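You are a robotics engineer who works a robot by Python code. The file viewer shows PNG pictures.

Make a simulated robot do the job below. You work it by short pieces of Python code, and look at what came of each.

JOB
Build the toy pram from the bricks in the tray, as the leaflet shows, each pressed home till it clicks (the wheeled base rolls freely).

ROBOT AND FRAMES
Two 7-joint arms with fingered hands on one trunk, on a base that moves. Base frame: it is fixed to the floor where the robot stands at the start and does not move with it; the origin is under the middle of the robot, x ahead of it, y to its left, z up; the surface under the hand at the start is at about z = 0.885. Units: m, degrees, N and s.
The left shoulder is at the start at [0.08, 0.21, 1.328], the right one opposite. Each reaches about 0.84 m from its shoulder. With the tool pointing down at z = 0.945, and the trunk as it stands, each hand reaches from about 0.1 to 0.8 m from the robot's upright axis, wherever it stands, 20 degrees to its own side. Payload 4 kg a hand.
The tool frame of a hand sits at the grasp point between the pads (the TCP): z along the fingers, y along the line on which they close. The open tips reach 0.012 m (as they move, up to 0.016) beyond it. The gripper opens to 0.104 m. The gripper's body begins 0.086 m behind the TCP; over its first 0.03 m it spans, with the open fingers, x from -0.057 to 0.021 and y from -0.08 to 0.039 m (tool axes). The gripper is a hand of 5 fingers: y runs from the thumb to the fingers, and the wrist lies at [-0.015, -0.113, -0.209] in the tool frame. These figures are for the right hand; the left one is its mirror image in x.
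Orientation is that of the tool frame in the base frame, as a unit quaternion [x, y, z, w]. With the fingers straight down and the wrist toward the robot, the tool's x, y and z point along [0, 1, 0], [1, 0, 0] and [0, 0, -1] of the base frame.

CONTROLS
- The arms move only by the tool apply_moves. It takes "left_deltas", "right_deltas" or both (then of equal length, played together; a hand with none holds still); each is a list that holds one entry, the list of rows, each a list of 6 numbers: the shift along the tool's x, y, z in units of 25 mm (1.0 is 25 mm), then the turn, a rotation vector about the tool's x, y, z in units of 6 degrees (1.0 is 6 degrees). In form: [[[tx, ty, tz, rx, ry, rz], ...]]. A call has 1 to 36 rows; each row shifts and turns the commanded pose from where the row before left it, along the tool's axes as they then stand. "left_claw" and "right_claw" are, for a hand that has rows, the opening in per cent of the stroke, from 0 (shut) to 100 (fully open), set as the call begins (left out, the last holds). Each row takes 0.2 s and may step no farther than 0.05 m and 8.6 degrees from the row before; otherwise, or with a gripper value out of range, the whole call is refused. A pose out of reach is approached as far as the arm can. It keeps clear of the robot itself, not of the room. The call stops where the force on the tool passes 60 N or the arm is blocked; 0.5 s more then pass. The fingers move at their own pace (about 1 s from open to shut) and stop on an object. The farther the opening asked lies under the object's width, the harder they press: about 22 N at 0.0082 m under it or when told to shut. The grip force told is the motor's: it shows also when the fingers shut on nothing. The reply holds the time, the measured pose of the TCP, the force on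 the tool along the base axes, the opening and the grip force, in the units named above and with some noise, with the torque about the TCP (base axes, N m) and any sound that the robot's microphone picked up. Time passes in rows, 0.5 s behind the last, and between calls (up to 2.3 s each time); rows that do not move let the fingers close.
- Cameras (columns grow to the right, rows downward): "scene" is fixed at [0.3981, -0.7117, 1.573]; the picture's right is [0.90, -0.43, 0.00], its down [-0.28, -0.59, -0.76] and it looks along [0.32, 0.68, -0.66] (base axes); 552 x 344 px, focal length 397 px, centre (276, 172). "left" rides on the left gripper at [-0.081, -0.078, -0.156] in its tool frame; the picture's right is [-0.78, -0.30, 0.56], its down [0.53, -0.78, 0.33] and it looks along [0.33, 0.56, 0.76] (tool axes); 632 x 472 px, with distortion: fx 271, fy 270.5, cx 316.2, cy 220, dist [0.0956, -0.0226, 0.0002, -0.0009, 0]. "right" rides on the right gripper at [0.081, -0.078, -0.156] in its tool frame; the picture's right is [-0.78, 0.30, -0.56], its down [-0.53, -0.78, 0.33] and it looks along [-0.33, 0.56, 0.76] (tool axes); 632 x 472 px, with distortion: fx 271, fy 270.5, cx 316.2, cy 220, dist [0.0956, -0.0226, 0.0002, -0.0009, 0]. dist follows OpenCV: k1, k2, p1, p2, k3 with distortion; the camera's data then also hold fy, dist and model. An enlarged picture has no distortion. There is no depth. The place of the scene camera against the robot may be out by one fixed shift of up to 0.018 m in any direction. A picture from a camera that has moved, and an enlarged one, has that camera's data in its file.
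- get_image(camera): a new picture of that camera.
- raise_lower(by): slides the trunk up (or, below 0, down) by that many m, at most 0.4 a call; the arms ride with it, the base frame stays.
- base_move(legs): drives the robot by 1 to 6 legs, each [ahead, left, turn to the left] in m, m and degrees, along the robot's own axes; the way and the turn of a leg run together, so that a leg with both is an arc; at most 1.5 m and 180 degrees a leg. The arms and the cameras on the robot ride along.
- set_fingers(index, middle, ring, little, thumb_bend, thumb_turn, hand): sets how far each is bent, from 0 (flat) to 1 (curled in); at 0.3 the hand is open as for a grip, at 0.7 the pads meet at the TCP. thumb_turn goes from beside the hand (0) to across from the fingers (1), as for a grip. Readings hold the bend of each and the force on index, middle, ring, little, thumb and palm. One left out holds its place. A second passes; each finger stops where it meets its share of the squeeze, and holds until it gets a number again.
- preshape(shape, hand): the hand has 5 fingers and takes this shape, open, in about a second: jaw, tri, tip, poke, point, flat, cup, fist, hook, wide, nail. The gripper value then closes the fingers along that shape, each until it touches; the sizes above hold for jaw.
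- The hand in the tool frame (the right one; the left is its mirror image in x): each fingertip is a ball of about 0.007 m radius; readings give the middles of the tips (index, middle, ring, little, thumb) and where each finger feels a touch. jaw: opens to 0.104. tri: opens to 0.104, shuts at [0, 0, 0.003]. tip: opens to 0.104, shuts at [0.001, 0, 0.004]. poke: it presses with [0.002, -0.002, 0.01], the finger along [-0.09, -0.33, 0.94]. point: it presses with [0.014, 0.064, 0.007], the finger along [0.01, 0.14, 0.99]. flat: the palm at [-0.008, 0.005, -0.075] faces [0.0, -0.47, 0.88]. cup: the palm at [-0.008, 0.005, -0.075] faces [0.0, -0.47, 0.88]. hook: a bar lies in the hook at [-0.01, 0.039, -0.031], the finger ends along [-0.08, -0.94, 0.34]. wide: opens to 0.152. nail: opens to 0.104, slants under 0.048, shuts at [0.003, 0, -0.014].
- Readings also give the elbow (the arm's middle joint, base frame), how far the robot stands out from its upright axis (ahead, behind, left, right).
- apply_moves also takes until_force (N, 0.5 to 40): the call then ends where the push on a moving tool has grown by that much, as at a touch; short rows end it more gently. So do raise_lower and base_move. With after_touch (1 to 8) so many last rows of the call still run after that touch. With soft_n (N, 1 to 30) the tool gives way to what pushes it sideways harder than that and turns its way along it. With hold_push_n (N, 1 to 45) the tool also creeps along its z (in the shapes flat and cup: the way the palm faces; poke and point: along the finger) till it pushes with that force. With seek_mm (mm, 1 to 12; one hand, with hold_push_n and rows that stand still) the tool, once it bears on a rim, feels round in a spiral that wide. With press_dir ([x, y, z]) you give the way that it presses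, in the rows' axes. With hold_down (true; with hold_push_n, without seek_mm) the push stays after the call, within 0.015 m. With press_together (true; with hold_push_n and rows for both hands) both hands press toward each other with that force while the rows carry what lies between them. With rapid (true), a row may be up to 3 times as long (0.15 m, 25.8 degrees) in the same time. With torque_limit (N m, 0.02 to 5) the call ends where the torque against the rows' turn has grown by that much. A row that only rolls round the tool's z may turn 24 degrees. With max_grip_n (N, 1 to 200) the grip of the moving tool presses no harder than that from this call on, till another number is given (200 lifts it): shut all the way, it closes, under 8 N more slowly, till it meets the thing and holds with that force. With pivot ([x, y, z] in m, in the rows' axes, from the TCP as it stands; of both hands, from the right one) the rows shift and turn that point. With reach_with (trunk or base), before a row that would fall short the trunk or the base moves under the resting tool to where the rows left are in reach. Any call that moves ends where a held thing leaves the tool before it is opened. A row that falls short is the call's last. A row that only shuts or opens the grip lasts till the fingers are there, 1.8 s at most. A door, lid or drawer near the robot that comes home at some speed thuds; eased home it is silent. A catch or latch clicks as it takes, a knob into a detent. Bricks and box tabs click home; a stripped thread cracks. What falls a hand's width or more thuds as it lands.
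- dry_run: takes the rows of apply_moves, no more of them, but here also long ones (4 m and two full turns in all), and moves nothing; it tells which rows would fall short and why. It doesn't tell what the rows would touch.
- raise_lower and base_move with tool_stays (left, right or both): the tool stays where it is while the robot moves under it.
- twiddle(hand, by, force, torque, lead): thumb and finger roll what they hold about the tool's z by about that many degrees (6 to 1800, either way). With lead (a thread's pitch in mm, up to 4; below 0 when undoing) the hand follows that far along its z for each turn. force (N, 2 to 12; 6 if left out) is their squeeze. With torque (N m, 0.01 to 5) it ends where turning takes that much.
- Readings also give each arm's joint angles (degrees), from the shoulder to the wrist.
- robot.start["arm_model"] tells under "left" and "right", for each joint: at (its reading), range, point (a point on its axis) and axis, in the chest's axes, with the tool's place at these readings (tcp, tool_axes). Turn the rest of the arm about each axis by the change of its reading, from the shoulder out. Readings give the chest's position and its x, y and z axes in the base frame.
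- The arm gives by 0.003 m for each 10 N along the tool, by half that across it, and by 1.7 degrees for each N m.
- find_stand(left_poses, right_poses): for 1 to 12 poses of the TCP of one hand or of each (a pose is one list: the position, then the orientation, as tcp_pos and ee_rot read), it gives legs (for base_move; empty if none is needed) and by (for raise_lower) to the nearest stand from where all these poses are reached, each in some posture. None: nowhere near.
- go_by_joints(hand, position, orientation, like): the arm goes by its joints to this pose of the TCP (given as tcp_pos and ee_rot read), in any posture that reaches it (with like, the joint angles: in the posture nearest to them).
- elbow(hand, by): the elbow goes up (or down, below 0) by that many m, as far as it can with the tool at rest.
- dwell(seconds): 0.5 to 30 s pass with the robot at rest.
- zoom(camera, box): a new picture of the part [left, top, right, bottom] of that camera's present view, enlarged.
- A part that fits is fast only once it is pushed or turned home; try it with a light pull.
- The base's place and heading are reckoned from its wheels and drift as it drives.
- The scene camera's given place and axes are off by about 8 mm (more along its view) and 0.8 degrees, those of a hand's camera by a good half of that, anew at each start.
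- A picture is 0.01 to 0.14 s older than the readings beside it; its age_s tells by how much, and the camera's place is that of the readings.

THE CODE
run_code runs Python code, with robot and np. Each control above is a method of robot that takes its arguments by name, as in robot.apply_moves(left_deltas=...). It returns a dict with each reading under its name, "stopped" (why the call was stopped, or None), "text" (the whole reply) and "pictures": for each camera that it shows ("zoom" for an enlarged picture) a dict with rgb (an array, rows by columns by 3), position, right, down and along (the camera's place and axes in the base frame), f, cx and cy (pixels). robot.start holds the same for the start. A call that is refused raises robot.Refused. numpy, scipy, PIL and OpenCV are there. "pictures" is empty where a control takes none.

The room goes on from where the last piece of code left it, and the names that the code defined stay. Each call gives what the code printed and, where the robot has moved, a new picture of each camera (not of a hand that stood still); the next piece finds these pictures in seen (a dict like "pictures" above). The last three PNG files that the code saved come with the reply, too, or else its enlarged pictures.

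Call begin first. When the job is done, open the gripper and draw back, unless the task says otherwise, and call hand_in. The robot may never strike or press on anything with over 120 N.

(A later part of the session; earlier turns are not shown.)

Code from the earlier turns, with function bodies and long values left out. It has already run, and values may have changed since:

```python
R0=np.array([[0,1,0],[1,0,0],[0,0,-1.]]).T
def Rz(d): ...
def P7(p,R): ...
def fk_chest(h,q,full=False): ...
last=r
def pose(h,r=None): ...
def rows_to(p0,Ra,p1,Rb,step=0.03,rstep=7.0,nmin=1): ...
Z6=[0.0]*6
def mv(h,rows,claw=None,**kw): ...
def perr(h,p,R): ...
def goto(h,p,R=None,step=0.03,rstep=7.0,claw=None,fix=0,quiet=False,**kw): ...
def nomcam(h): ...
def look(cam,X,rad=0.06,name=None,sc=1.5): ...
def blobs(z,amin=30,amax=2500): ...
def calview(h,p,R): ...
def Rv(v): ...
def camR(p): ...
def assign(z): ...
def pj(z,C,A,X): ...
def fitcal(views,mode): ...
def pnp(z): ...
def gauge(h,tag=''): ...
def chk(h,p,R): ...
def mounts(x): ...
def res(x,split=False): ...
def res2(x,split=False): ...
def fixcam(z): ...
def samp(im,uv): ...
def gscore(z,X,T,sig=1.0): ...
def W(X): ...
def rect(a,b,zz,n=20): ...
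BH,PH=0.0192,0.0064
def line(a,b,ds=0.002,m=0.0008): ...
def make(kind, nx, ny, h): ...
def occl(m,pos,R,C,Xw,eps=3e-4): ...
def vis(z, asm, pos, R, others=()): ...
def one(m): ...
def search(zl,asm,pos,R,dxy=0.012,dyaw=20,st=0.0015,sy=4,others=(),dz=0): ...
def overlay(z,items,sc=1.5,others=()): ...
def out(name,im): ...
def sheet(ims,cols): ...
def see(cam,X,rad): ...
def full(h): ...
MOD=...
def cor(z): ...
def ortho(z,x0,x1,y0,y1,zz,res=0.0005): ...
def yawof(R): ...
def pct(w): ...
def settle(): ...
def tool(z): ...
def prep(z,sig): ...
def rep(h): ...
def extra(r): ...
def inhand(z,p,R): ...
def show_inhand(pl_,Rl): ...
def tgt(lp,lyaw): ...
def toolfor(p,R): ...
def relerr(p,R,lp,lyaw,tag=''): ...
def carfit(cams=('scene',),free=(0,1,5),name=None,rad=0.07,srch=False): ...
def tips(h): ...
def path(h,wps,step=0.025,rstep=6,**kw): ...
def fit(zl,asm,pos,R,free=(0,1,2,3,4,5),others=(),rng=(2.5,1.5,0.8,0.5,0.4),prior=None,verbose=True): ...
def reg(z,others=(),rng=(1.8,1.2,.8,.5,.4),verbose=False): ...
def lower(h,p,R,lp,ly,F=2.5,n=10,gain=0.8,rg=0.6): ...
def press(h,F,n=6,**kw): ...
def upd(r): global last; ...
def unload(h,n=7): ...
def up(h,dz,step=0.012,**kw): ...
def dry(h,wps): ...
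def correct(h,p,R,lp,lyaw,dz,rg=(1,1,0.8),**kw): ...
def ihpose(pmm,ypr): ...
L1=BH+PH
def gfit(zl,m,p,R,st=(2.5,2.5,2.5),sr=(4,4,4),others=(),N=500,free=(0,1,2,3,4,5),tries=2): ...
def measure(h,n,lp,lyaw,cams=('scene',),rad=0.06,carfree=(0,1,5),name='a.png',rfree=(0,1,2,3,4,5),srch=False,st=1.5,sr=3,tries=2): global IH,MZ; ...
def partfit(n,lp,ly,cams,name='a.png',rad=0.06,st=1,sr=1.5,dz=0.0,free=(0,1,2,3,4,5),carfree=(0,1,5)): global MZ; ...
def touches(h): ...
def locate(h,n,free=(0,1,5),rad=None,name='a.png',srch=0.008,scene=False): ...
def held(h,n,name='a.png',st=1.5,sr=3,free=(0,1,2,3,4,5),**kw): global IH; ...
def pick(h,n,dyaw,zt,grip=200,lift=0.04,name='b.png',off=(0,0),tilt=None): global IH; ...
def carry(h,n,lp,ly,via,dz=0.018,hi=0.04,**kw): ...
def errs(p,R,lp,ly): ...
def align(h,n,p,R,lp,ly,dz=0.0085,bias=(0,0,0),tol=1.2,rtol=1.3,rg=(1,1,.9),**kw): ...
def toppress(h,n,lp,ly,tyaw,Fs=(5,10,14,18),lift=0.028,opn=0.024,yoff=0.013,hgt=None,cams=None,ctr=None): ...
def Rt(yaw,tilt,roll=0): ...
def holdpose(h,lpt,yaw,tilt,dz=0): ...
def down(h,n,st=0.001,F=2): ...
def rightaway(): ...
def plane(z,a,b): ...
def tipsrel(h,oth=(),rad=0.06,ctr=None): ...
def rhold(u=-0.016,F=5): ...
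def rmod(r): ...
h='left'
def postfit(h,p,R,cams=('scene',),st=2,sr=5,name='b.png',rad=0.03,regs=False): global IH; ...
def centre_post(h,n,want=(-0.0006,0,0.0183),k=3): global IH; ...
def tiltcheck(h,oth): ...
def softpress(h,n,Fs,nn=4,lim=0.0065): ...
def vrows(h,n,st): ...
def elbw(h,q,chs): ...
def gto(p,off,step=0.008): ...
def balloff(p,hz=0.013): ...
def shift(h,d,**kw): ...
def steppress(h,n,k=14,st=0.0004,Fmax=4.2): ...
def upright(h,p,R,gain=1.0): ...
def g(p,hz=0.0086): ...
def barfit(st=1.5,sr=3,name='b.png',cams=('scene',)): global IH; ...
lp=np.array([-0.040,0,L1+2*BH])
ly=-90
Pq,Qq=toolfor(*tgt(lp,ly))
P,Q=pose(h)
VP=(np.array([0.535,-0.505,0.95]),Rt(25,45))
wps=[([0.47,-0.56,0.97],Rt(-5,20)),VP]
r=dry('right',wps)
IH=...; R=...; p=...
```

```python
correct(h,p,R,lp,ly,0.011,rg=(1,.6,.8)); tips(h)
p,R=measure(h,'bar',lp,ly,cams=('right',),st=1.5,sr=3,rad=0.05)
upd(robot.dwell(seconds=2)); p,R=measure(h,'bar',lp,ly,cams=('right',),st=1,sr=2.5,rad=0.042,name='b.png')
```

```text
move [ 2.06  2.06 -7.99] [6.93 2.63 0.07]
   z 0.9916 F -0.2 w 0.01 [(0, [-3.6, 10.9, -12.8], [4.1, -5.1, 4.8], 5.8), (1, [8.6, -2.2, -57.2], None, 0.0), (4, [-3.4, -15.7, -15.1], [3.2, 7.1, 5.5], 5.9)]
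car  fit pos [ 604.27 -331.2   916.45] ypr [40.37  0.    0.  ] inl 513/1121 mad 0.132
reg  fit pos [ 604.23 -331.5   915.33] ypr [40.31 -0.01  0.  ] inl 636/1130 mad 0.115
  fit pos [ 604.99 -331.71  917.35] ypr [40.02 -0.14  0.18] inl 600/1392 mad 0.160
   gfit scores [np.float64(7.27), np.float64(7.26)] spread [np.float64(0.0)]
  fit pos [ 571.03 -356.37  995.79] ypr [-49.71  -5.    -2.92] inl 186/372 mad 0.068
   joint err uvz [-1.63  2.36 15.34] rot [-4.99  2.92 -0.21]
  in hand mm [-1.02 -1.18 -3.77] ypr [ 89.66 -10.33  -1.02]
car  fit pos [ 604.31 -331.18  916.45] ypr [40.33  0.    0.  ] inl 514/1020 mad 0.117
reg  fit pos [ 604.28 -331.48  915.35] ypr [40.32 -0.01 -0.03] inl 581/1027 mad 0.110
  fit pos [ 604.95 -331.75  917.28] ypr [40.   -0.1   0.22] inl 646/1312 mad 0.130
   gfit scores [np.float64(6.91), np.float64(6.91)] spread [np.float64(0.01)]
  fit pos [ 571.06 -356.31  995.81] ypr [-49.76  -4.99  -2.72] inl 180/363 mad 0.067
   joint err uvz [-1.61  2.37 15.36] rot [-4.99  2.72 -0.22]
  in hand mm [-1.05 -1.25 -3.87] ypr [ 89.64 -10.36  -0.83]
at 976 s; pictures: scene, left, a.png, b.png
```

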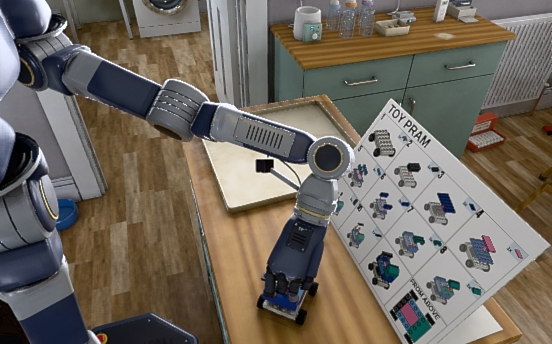

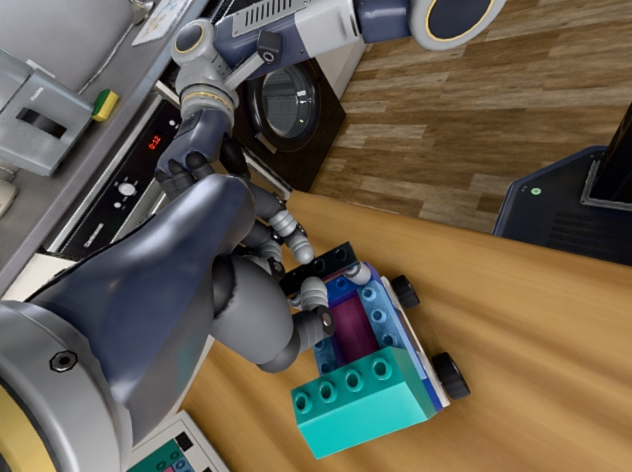

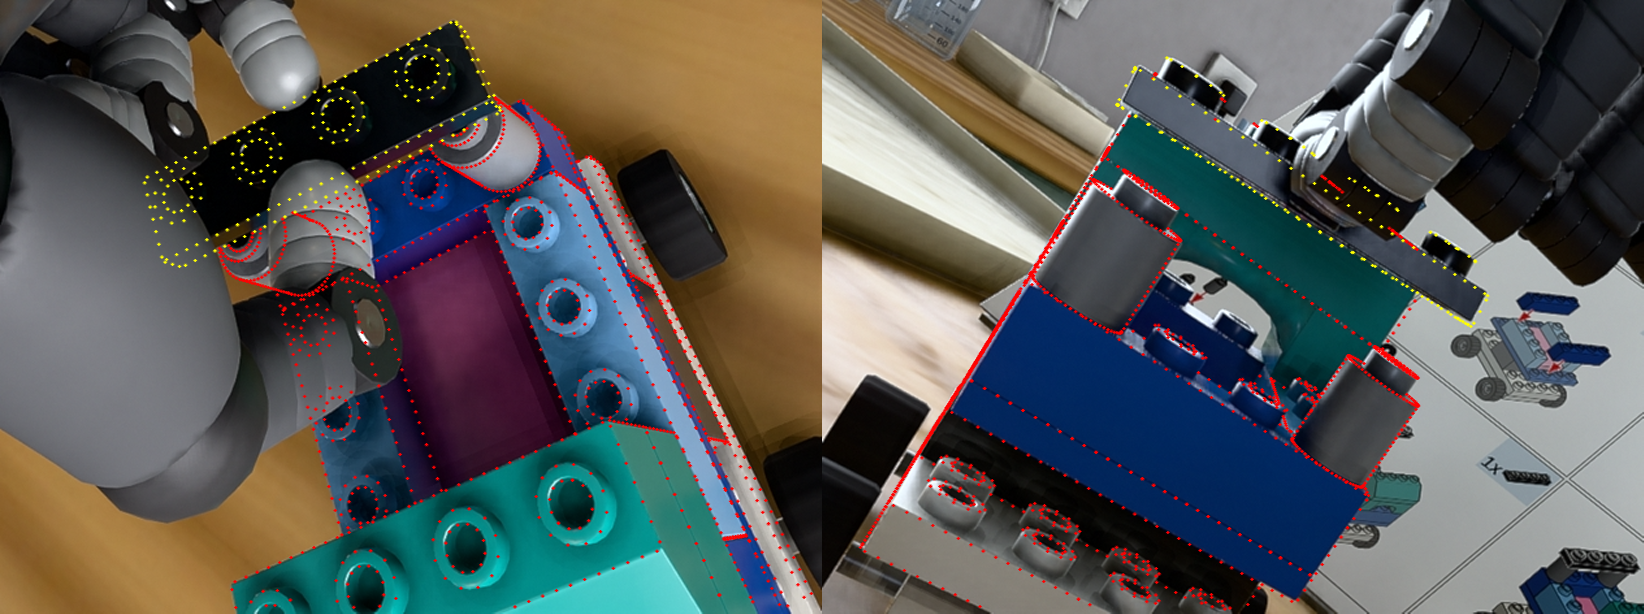

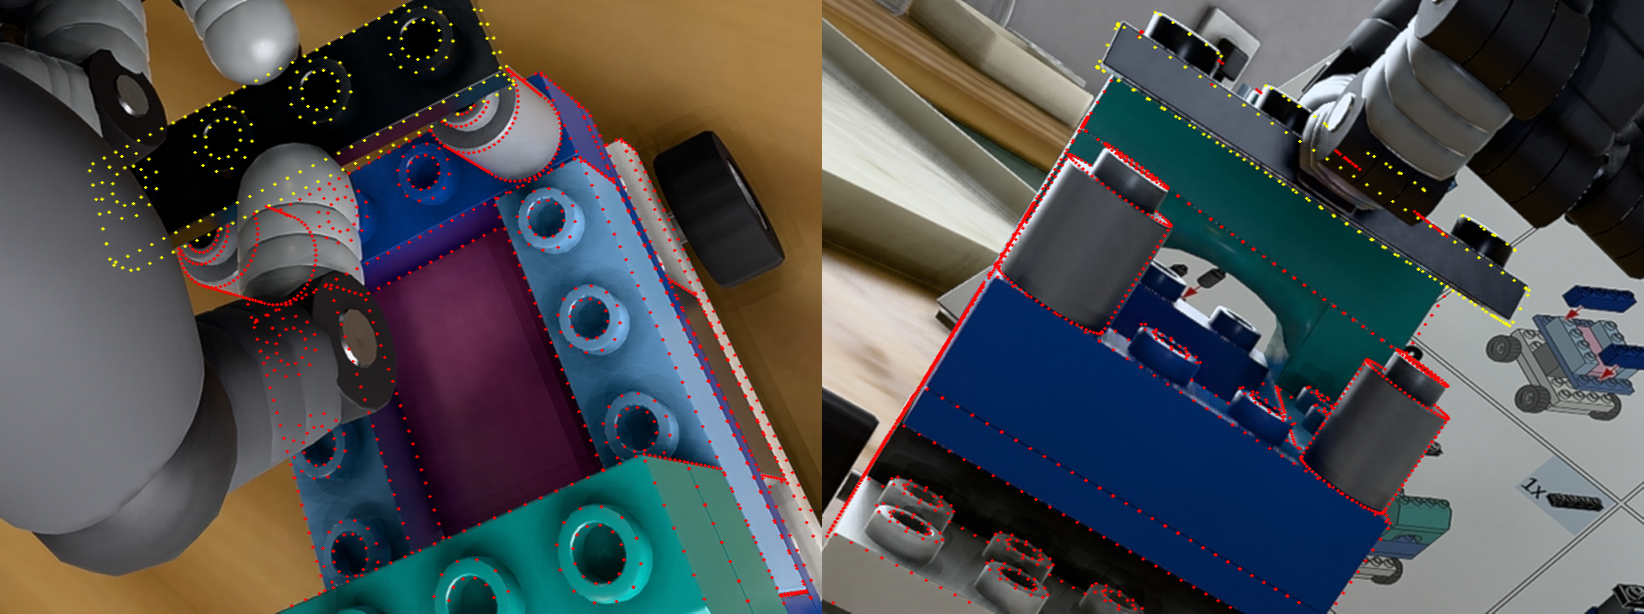

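```python
print(last['left_joint angles'], pose(h)[0])
r=up(h,0.025,step=0.008); print(r['text'][:600]); P0,Q0=pose(h); print(P0)
r=upd(robot.base_move(legs=[[0,-0.05,0]],tool_stays='both')); print(r['stopped'], r['text'][:900])
print(pose(h)[0],last['left_joint angles'],last['right_joint angles'],last['chest position']); tips(h)
```

```text
[-40.5, 83.0, -32.9, 5.3, 71.6, -91.1, -87.1] [ 0.5703 -0.3585  0.9908]
clock: 977.6
left_tcp_pos: [0.5698, -0.3584, 1.0176]
left_ee_rot: [0.907, -0.419, -0.049, -0.005]
left_ft_force: [0.2, -0.1, 1.0]
left_moment: [0.02, 0.01, -0.03]
left_width: 0.01
left_grasp_force: 4.9
left_shape: nail
left_bend: [0.74, 1.0, 1.0, 1.0, 0.5, 1.0]
left_finger forces: [4.9, 0.1, 0.1, 0.0, 5.1, 0.0]
left_fingertips: [[-0.0037, 0.0124, -0.0129], [0.0086, -0.0022, -0.0572], [0.0248, -0.005, -0.0644], [0.0373, -0.0063, -0.0688], [-0.0014, -0.0142, -0.0154]]
left_touch: [[-0.0002, 0.0076, -0.008], -, -, -, [0.0007, -0.0091, -0.0083]]
left_joint angles: [-39.8, 84.3, -32.5, 7.9, 71.3, -
[ 0.5698 -0.3584  1.0176]
None clock: 979.3
left_tcp_pos: [0.5704, -0.3565, 1.0176]
left_ee_rot: [0.907, -0.419, -0.049, -0.005]
left_ft_force: [-0.7, 0.2, -0.6]
left_moment: [0.0, -0.01, -0.02]
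left_width: 0.01
left_grasp_force: 5.3
left_shape: nail
left_bend: [0.74, 1.0, 1.0, 1.0, 0.5, 1.0]
left_finger forces: [5.0, 0.1, 0.1, 0.0, 5.1, 0.0]
left_fingertips: [[-0.0037, 0.0124, -0.0129], [0.0086, -0.0022, -0.0572], [0.0248, -0.005, -0.0644], [0.0373, -0.0063, -0.0688], [-0.0014, -0.0142, -0.0154]]
left_touch: [[0.0003, 0.0066, -0.0084], -, -, -, [-0.0004, -0.0085, -0.0084]]
left_joint angles: [-29.4, 73.1, -31.8, 33.6, 70.8, -100.2, -75.2]
left_elbow: [0.5228, -0.0601, 1.1438]
right_tcp_pos: [0.5361, -0.5042, 0.9516]
right_ee_rot: [0.498, 0.778, 0.324, 0.206]
right_ft_force: [-1.1, 0.8, 0.1]
right_moment: [0.0, -0.01, 0.01]
right_width: 0.0
right_grasp_force: 0.0
right_shape: poke
right_bend: [0.71, 0.93, 0.95, 0.96, 
[ 0.5704 -0.3565  1.0176] [-29.4, 73.1, -31.8, 33.6, 70.8, -100.2, -75.2] [82.7, 8.6, -21.4, 92.2, 86.0, -94.9, -80.5] [0.1855, -0.0954, 1.2461]
   z 1.0176 F -0.6 w 0.01 [(0, [-3.7, 12.4, -12.9], [4.0, -5.8, 4.5], 5.0), (1, [8.6, -2.2, -57.2], None, 0.1), (4, [-1.4, -14.2, -15.4], [1.0, 5.7, 7.0], 5.1)]
at 979 s; pictures: scene, left
```

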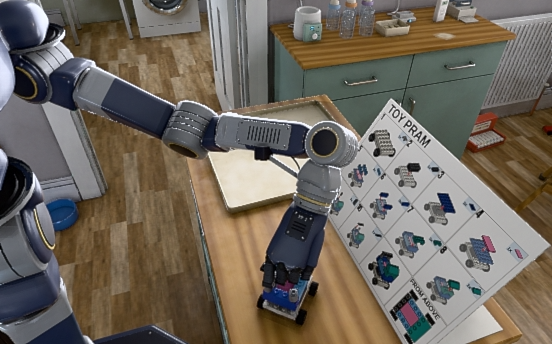

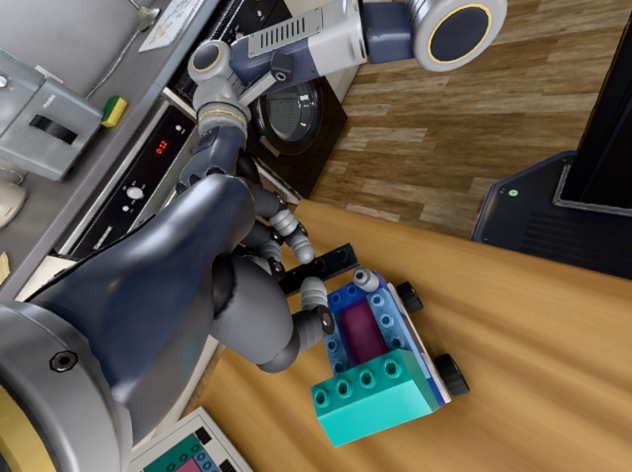

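```python
p,R=measure(h,'bar',lp,ly,cams=('right',),st=1.5,sr=3,rad=0.065,srch=True); e,a=errs(p,R,lp,ly)
if np.hypot(*e[:2])<6 and np.abs(a).max()<12:
    correct(h,p,R,lp,ly,0.016,rg=(1,.8,.8)); tips(h); print(last['left_joint angles'])
    p,R=measure(h,'bar',lp,ly,cams=('right',),st=1.5,sr=3,rad=0.05,name='b.png')
```

```text
car  fit pos [ 604.83 -332.07  916.45] ypr [40.36  0.    0.  ] inl 640/1377 mad 0.167
reg  fit pos [ 604.92 -332.18  915.83] ypr [40.35 -0.08  0.01] inl 735/1377 mad 0.131
  fit pos [ 605.59 -331.03  917.12] ypr [40.    0.05  0.08] inl 581/1545 mad 0.166
   gfit scores [np.float64(8.25), np.float64(8.25)] spread [np.float64(0.01)]
  fit pos [ 570.77 -355.86 1021.74] ypr [-51.09  -5.75  -0.73] inl 134/363 mad 0.124
   joint err uvz [-1.36  3.93 41.29] rot [-5.74  0.8  -1.48]
  in hand mm [-1.29 -1.41 -4.5 ] ypr [ 88.28 -11.     1.3 ]
  move [  3.35  -1.74 -25.37] [4.79 3.23 1.18]
   z 0.9908 F -0.2 w 0.01 [(0, [-3.7, 12.4, -12.9], [4.3, -5.5, 4.6], 4.9), (1, [8.6, -2.2, -57.2], None, 0.1), (4, [-1.4, -14.2, -15.4], [1.1, 4.9, 6.4], 5.1)]
[-33.2, 76.8, -32.1, 18.9, 70.3, -99.0, -79.5]
car  fit pos [ 605.44 -330.68  916.45] ypr [40.38  0.    0.  ] inl 514/1038 mad 0.127
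reg  fit pos [ 605.46 -330.74  915.56] ypr [40.39 -0.07  0.06] inl 561/1042 mad 0.104
  fit pos [ 605.47 -331.26  917.22] ypr [39.96 -0.02  0.02] inl 613/1368 mad 0.130
   gfit scores [np.float64(7.83), np.float64(7.83)] spread [np.float64(0.01)]
  fit pos [ 575.55 -356.26  996.56] ypr [-50.11  -0.17   0.29] inl 192/423 mad 0.079
   joint err uvz [ 0.66 -0.12 16.11] rot [-0.17 -0.29 -0.5 ]
  in hand mm [-1.18 -1.34 -4.29] ypr [ 88.09 -10.97   1.76]
at 981 s; pictures: scene, left, a.png, b.png
```

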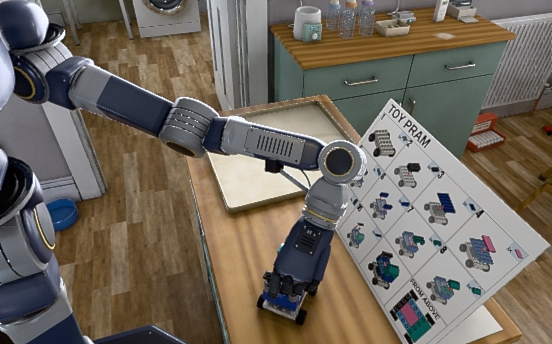

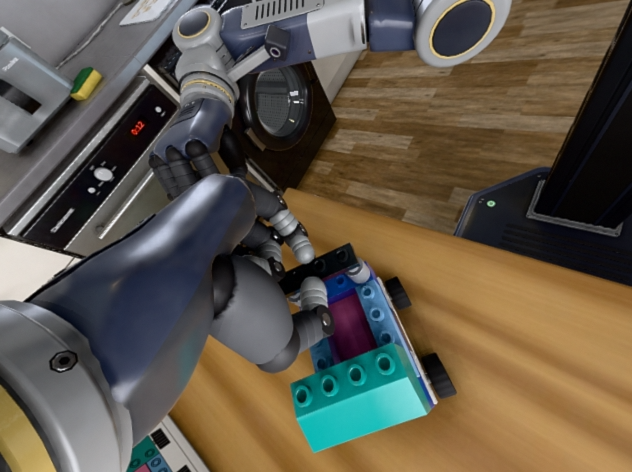

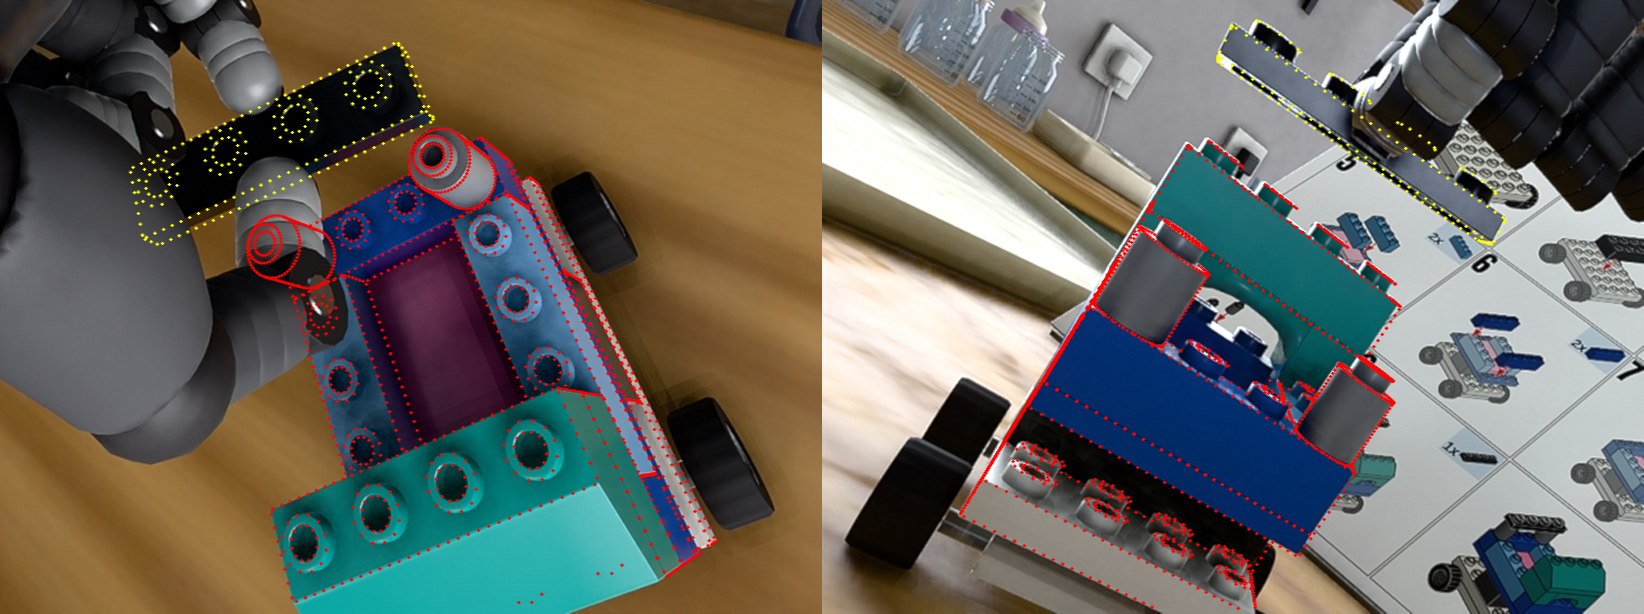

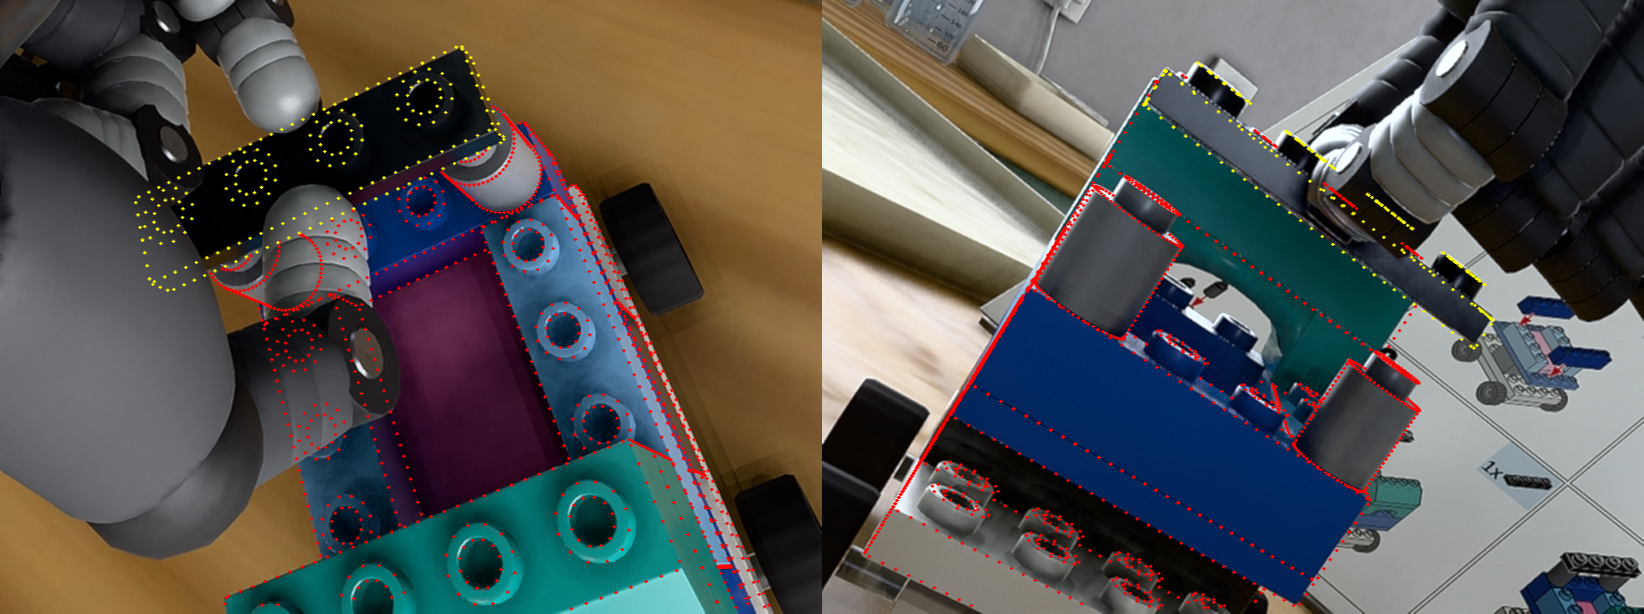

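```python
p,R,ok=align(h,'bar',p,R,lp,ly,dz=0.0072,tol=0.6,rtol=1.5,rg=(.9,.5,.8),cams=('right',),rad=0.05); print(ok,last['left_joint angles']); rep(h)
```

```text
move [-0.59 -0.34 -8.91] [0.02 0.21 0.4 ]
car  fit pos [ 605.1  -331.72  916.45] ypr [40.29  0.    0.  ] inl 546/1020 mad 0.114
reg  fit pos [ 605.14 -331.62  916.37] ypr [40.31 -0.07  0.1 ] inl 577/1020 mad 0.111
  fit pos [ 605.35 -331.37  917.23] ypr [39.94  0.1   0.01] inl 676/1459 mad 0.111
   gfit scores [np.float64(7.89), np.float64(7.73)] spread [np.float64(0.69)]
  fit pos [ 574.74 -359.01  987.65] ypr [-50.5   -0.33  -3.42] inl 181/385 mad 0.113
   joint err uvz [-0.81 -1.18  7.2 ] rot [-0.3   3.42 -0.81]
  in hand mm [-1.13 -0.96 -4.17] ypr [ 87.23 -11.6   -1.62]
  move [-0.05  1.51 -0.03] [ 1.31 -1.13  0.64]
car  fit pos [ 604.62 -331.97  916.45] ypr [40.38  0.    0.  ] inl 552/994 mad 0.106
reg  fit pos [ 604.61 -331.98  916.15] ypr [40.39 -0.02  0.05] inl 562/996 mad 0.102
  fit pos [ 605.21 -331.55  917.25] ypr [39.95  0.1  -0.01] inl 666/1464 mad 0.115
   gfit scores [np.float64(8.2), np.float64(8.16)] spread [np.float64(0.03)]
  fit pos [ 573.77 -358.08  986.78] ypr [-50.18   0.26  -3.02] inl 163/354 mad 0.086
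   joint err uvz [-0.41  0.09  6.33] rot [ 0.28  3.02 -0.56]
  in hand mm [-0.98 -0.58 -3.73] ypr [ 87.03 -11.27  -2.74]
  move [0.47 0.25 0.86] [ 0.79 -1.31  0.45]
car  fit pos [ 604.61 -332.23  916.45] ypr [40.41  0.    0.  ] inl 484/976 mad 0.120
reg  fit pos [ 604.62 -332.34  915.44] ypr [40.4  -0.02  0.06] inl 560/983 mad 0.102
  fit pos [ 605.13 -331.54  917.29] ypr [39.94  0.07 -0.09] inl 660/1444 mad 0.122
   gfit scores [np.float64(8.39), np.float64(8.39)] spread [np.float64(0.0)]
  fit pos [ 573.5  -357.81  987.17] ypr [-44.    -0.71  -2.24] inl 205/409 mad 0.072
   joint err uvz [-0.26  0.69  6.72] rot [-0.81  2.21  5.57]
  in hand mm [-1.16 -0.18 -3.63] ypr [ 92.81 -11.61  -4.82]
False [-33.4, 75.7, -33.2, 20.9, 68.4, -98.0, -76.5]
left tcp [0.5733, -0.3583, 0.9824] F [0.1, 0.5, -0.7] mF [-0.45, 0.03, 0.12] M [0.0, -0.01, -0.01] w 0.01 grip 4.6 ff [4.9, 0.0, 0.0, 0.1, 5.0, 0.0] tips [[-2.9, 11.8, -12.9], [8.6, -2.2, -57.2], [-3.4, -14.9, -15.5]]
at 986 s; pictures: scene, left, a.png
```

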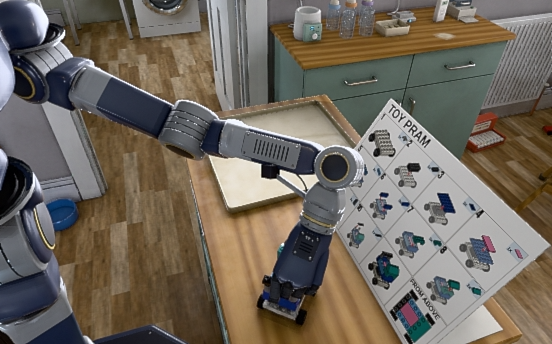

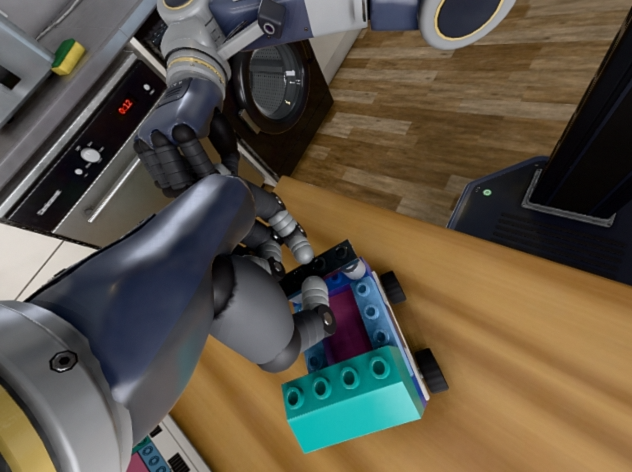

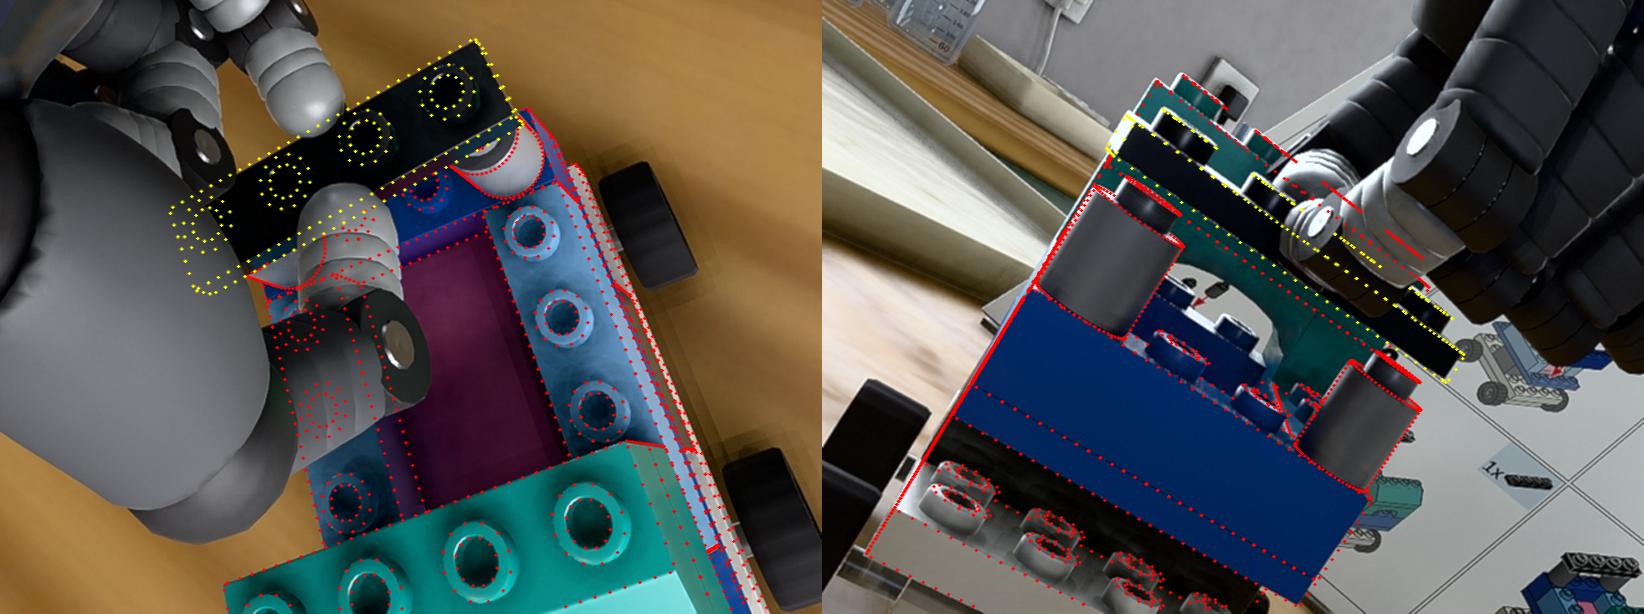

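```python
p,R=measure(h,'bar',lp,ly,cams=('right',),st=1,sr=2.5,rad=0.05); tips(h)
correct(h,p,R,lp,ly,0.0065,rg=(.9,.5,.95)); tips(h)
p,R=measure(h,'bar',lp,ly,cams=('right',),st=1,sr=2.5,rad=0.05,name='b.png'); tips(h)
```

```text
car  fit pos [ 604.68 -332.23  916.45] ypr [40.43  0.    0.  ] inl 481/964 mad 0.119
reg  fit pos [ 604.68 -332.32  915.49] ypr [40.41 -0.03  0.06] inl 560/976 mad 0.103
  fit pos [ 605.3  -331.45  917.24] ypr [39.94  0.05 -0.05] inl 678/1392 mad 0.118
   gfit scores [np.float64(8.48), np.float64(8.47)] spread [np.float64(0.0)]
  fit pos [ 573.67 -357.78  987.28] ypr [-43.84  -0.74  -2.28] inl 204/408 mad 0.064
   joint err uvz [-0.17  0.66  6.83] rot [-0.86  2.24  5.71]
  in hand mm [-1.16 -0.28 -3.77] ypr [ 92.96 -11.64  -4.87]
   z 0.9824 F 0.8 w 0.01 [(0, [-2.9, 11.8, -12.9], [3.3, -4.5, 4.1], 5.0), (1, [8.6, -2.2, -57.2], None, 0.1), (4, [-3.4, -14.9, -15.5], [4.0, 5.5, 7.0], 4.9)]
  move [ 0.54 -0.32 -0.34] [ 1.31 -0.35 -5.43]
   z 0.9836 F 0.1 w 0.01 [(0, [-2.9, 11.8, -12.9], [2.7, -5.2, 4.1], 4.9), (1, [8.6, -2.2, -57.2], None, 0.1), (4, [-3.4, -14.9, -15.5], [3.1, 6.3, 7.1], 5.0)]
car  fit pos [ 604.72 -330.98  916.45] ypr [40.38  0.    0.  ] inl 490/1012 mad 0.138
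reg  fit pos [ 604.67 -331.05  915.71] ypr [40.38  0.01  0.08] inl 538/1018 mad 0.124
  fit pos [ 605.35 -331.36  917.19] ypr [39.97  0.08 -0.04] inl 673/1464 mad 0.117
   gfit scores [np.float64(8.26), np.float64(8.22)] spread [np.float64(0.01)]
  fit pos [ 574.47 -357.79  987.28] ypr [-49.13  -0.06  -2.2 ] inl 185/403 mad 0.078
   joint err uvz [-0.41 -0.82  6.83] rot [-0.07  2.2   0.48]
  in hand mm [-1.13 -0.11 -3.74] ypr [ 92.93 -11.73  -6.06]
   z 0.9835 F 0.4 w 0.01 [(0, [-2.9, 11.8, -12.9], [2.7, -4.4, 4.2], 5.0), (1, [8.6, -2.2, -57.2], None, 0.1), (4, [-3.4, -14.9, -15.5], [3.6, 5.6, 7.6], 5.0)]
at 987 s; pictures: scene, left, a.png, b.png
```

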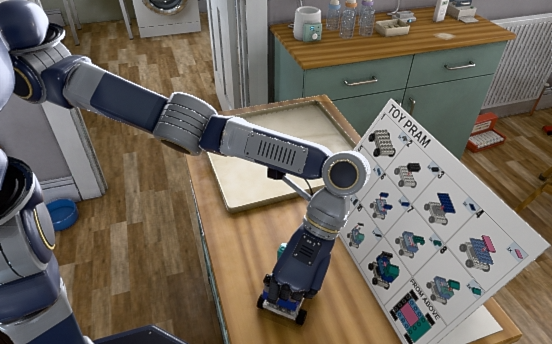

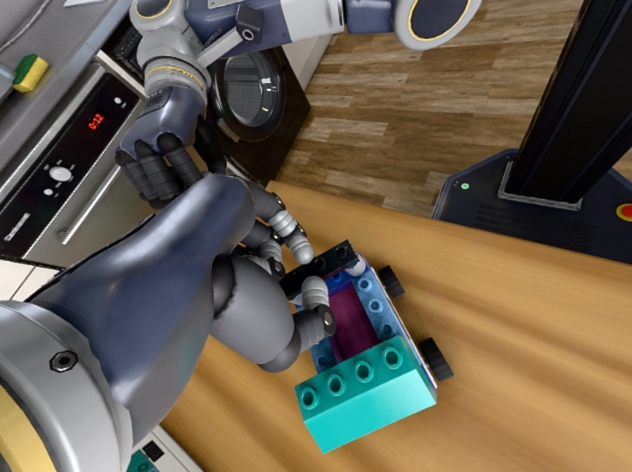

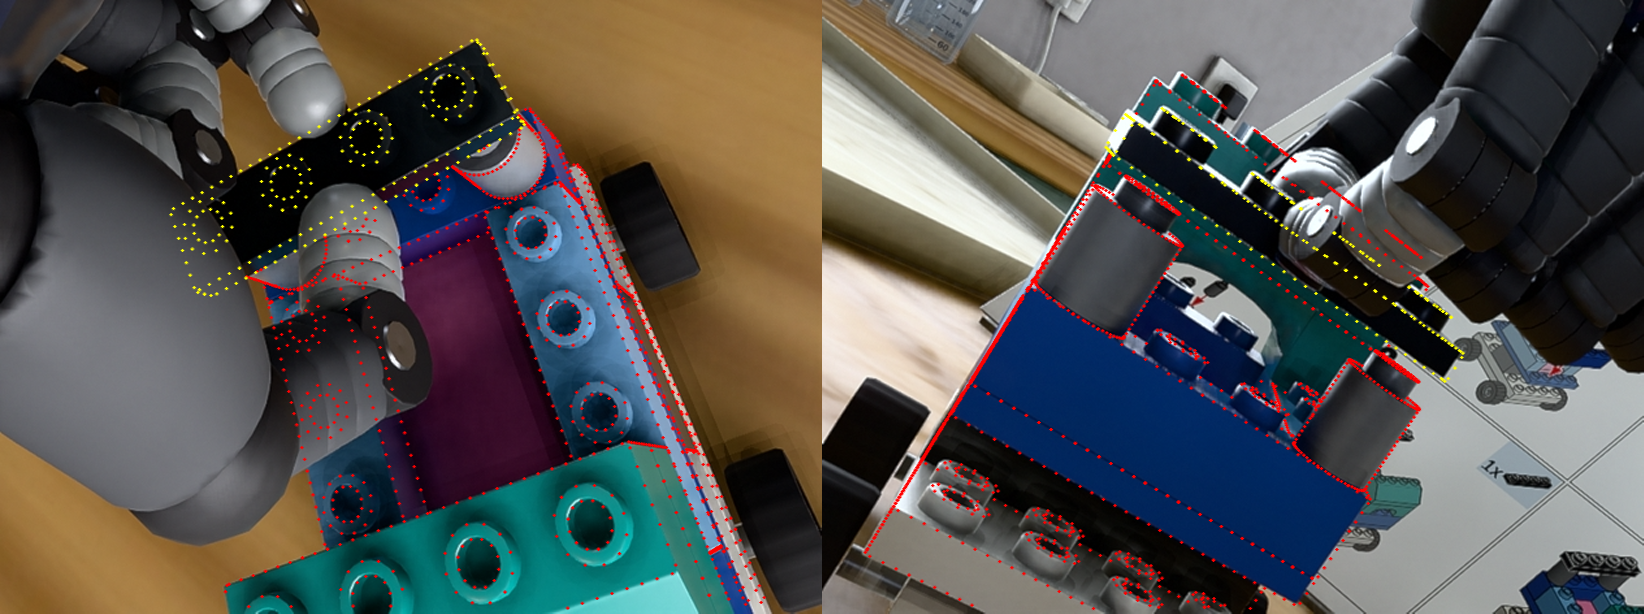

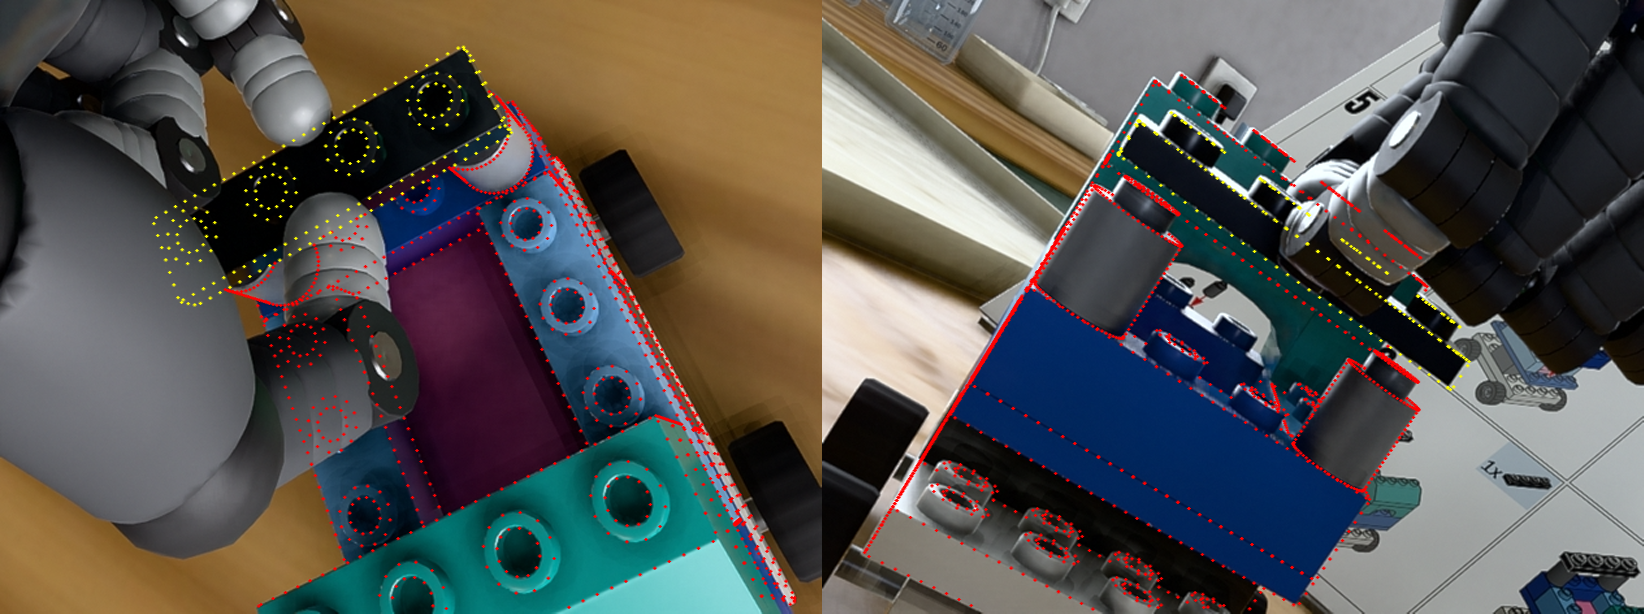

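```python
r=lower(h,p,R,lp,ly,F=1.3,n=4,gain=0.85,rg=0); tips(h); rep(h)
p,R=measure(h,'bar',lp,ly,cams=('right',),st=1.2,sr=2.5,rad=0.05,name='b.png'); rep(h)
```

```text
STOPPED stopped in row 5 (left hand): the force on the tool changed by as much as was asked; the commanded pose now lies on the row's line, as far along as the tool got
   z 0.9814 F 0.5 w 0.0104 [(0, [-2.9, 11.8, -12.9], [3.0, -4.7, 4.9], 5.5), (1, [8.6, -2.2, -57.2], None, 0.0), (4, [-3.3, -15.0, -15.3], [2.2, 5.9, 6.7], 5.8)]
left tcp [0.5744, -0.358, 0.9814] F [-0.9, 0.5, 0.5] mF None M [-0.01, 0.04, 0.01] w 0.0104 grip 4.8 ff [5.5, 0.0, 0.1, 0.1, 5.8, 0.0] tips [[-2.9, 11.8, -12.9], [8.6, -2.2, -57.2], [-3.3, -15.0, -15.3]]
car  fit pos [ 604.81 -331.51  916.45] ypr [40.34  0.    0.  ] inl 523/992 mad 0.116
reg  fit pos [ 604.81 -331.43  916.4 ] ypr [40.36 -0.03  0.08] inl 536/993 mad 0.109
  fit pos [ 605.28 -331.39  917.14] ypr [39.96  0.04  0.08] inl 611/1287 mad 0.116
   gfit scores [np.float64(8.37), np.float64(8.35)] spread [np.float64(0.01)]
  fit pos [ 574.91 -357.87  984.3 ] ypr [-52.1   -0.05  -2.8 ] inl 185/402 mad 0.072
   joint err uvz [ 0.15 -0.73  3.85] rot [ 0.01  2.8  -2.44]
  in hand mm [-0.66  0.1  -3.6 ] ypr [ 89.9  -11.86  -6.09]
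left tcp [0.5744, -0.358, 0.9814] F [0.2, -0.6, 1.2] mF [0.18, 0.03, 1.1] M [-0.03, 0.0, -0.01] w 0.0104 grip 4.9 ff [5.5, 0.0, 0.1, 0.1, 5.7, 0.1] tips [[-2.9, 11.8, -12.9], [8.6, -2.2, -57.2], [-3.3, -15.0, -15.3]]
at 989 s; pictures: scene, left, b.png
```

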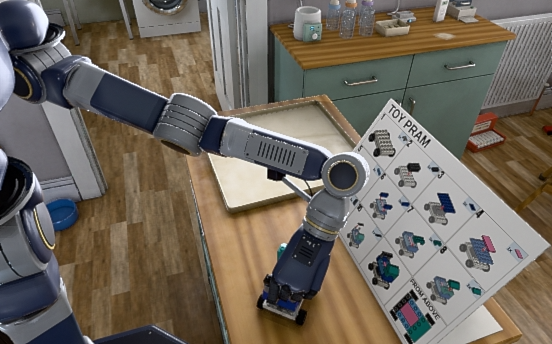

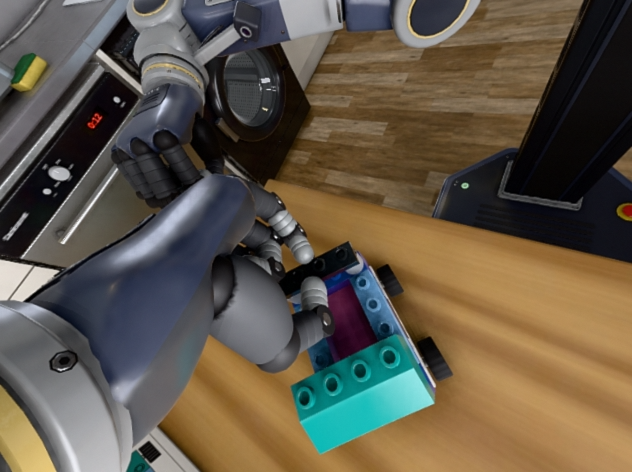

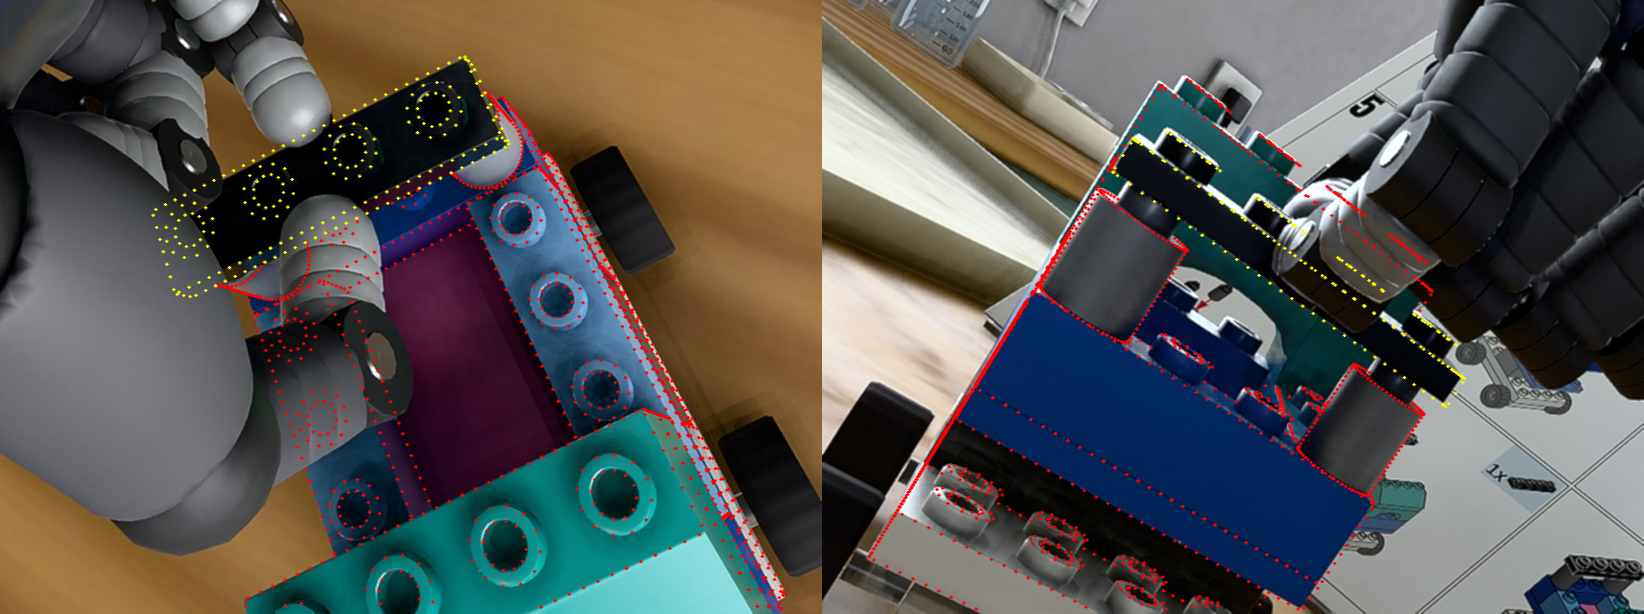

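```python
correct(h,p,R,lp,ly,0.0037,rg=(0,0,.9)); mv(h,[Z6]*2); rep(h)
p,R=measure(h,'bar',lp,ly,cams=('right',),st=1,sr=2,rad=0.05,name='b.png'); rep(h)
```

```text
move [-0.6   0.47 -0.15] [0.   0.   2.19]
left tcp [0.5737, -0.3568, 0.9803] F [-0.3, 0.5, -0.3] mF [0.02, -0.17, 0.49] M [0.0, -0.02, -0.03] w 0.0104 grip 5.1 ff [5.2, 0.0, 0.0, 0.0, 5.2, 0.1] tips [[-2.9, 11.8, -12.9], [8.6, -2.2, -57.2], [-1.7, -14.2, -15.0]]
car  fit pos [ 603.58 -331.49  916.45] ypr [40.37  0.    0.  ] inl 456/968 mad 0.138
reg  fit pos [ 603.57 -331.54  915.48] ypr [40.37 -0.04  0.07] inl 527/978 mad 0.104
  fit pos [ 604.7  -331.85  917.2 ] ypr [39.98  0.1   0.07] inl 598/1256 mad 0.116
   gfit scores [np.float64(8.73), np.float64(8.73)] spread [np.float64(0.08)]
  fit pos [ 573.12 -356.98  984.38] ypr [-50.1   -0.21  -1.68] inl 199/423 mad 0.078
   joint err uvz [0.28 0.31 3.93] rot [-0.21  1.68 -0.47]
  in hand mm [-0.74 -0.23 -3.68] ypr [ 89.95 -12.11  -4.95]
left tcp [0.5737, -0.3568, 0.9804] F [-0.4, 0.7, 0.3] mF [-0.19, 0.31, -0.3] M [0.01, -0.01, -0.03] w 0.0102 grip 5.1 ff [5.0, 0.1, 0.0, 0.0, 5.2, 0.0] tips [[-2.9, 11.8, -12.9], [8.6, -2.2, -57.2], [-1.7, -14.2, -15.0]]
at 991 s; pictures: scene, b.png
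```

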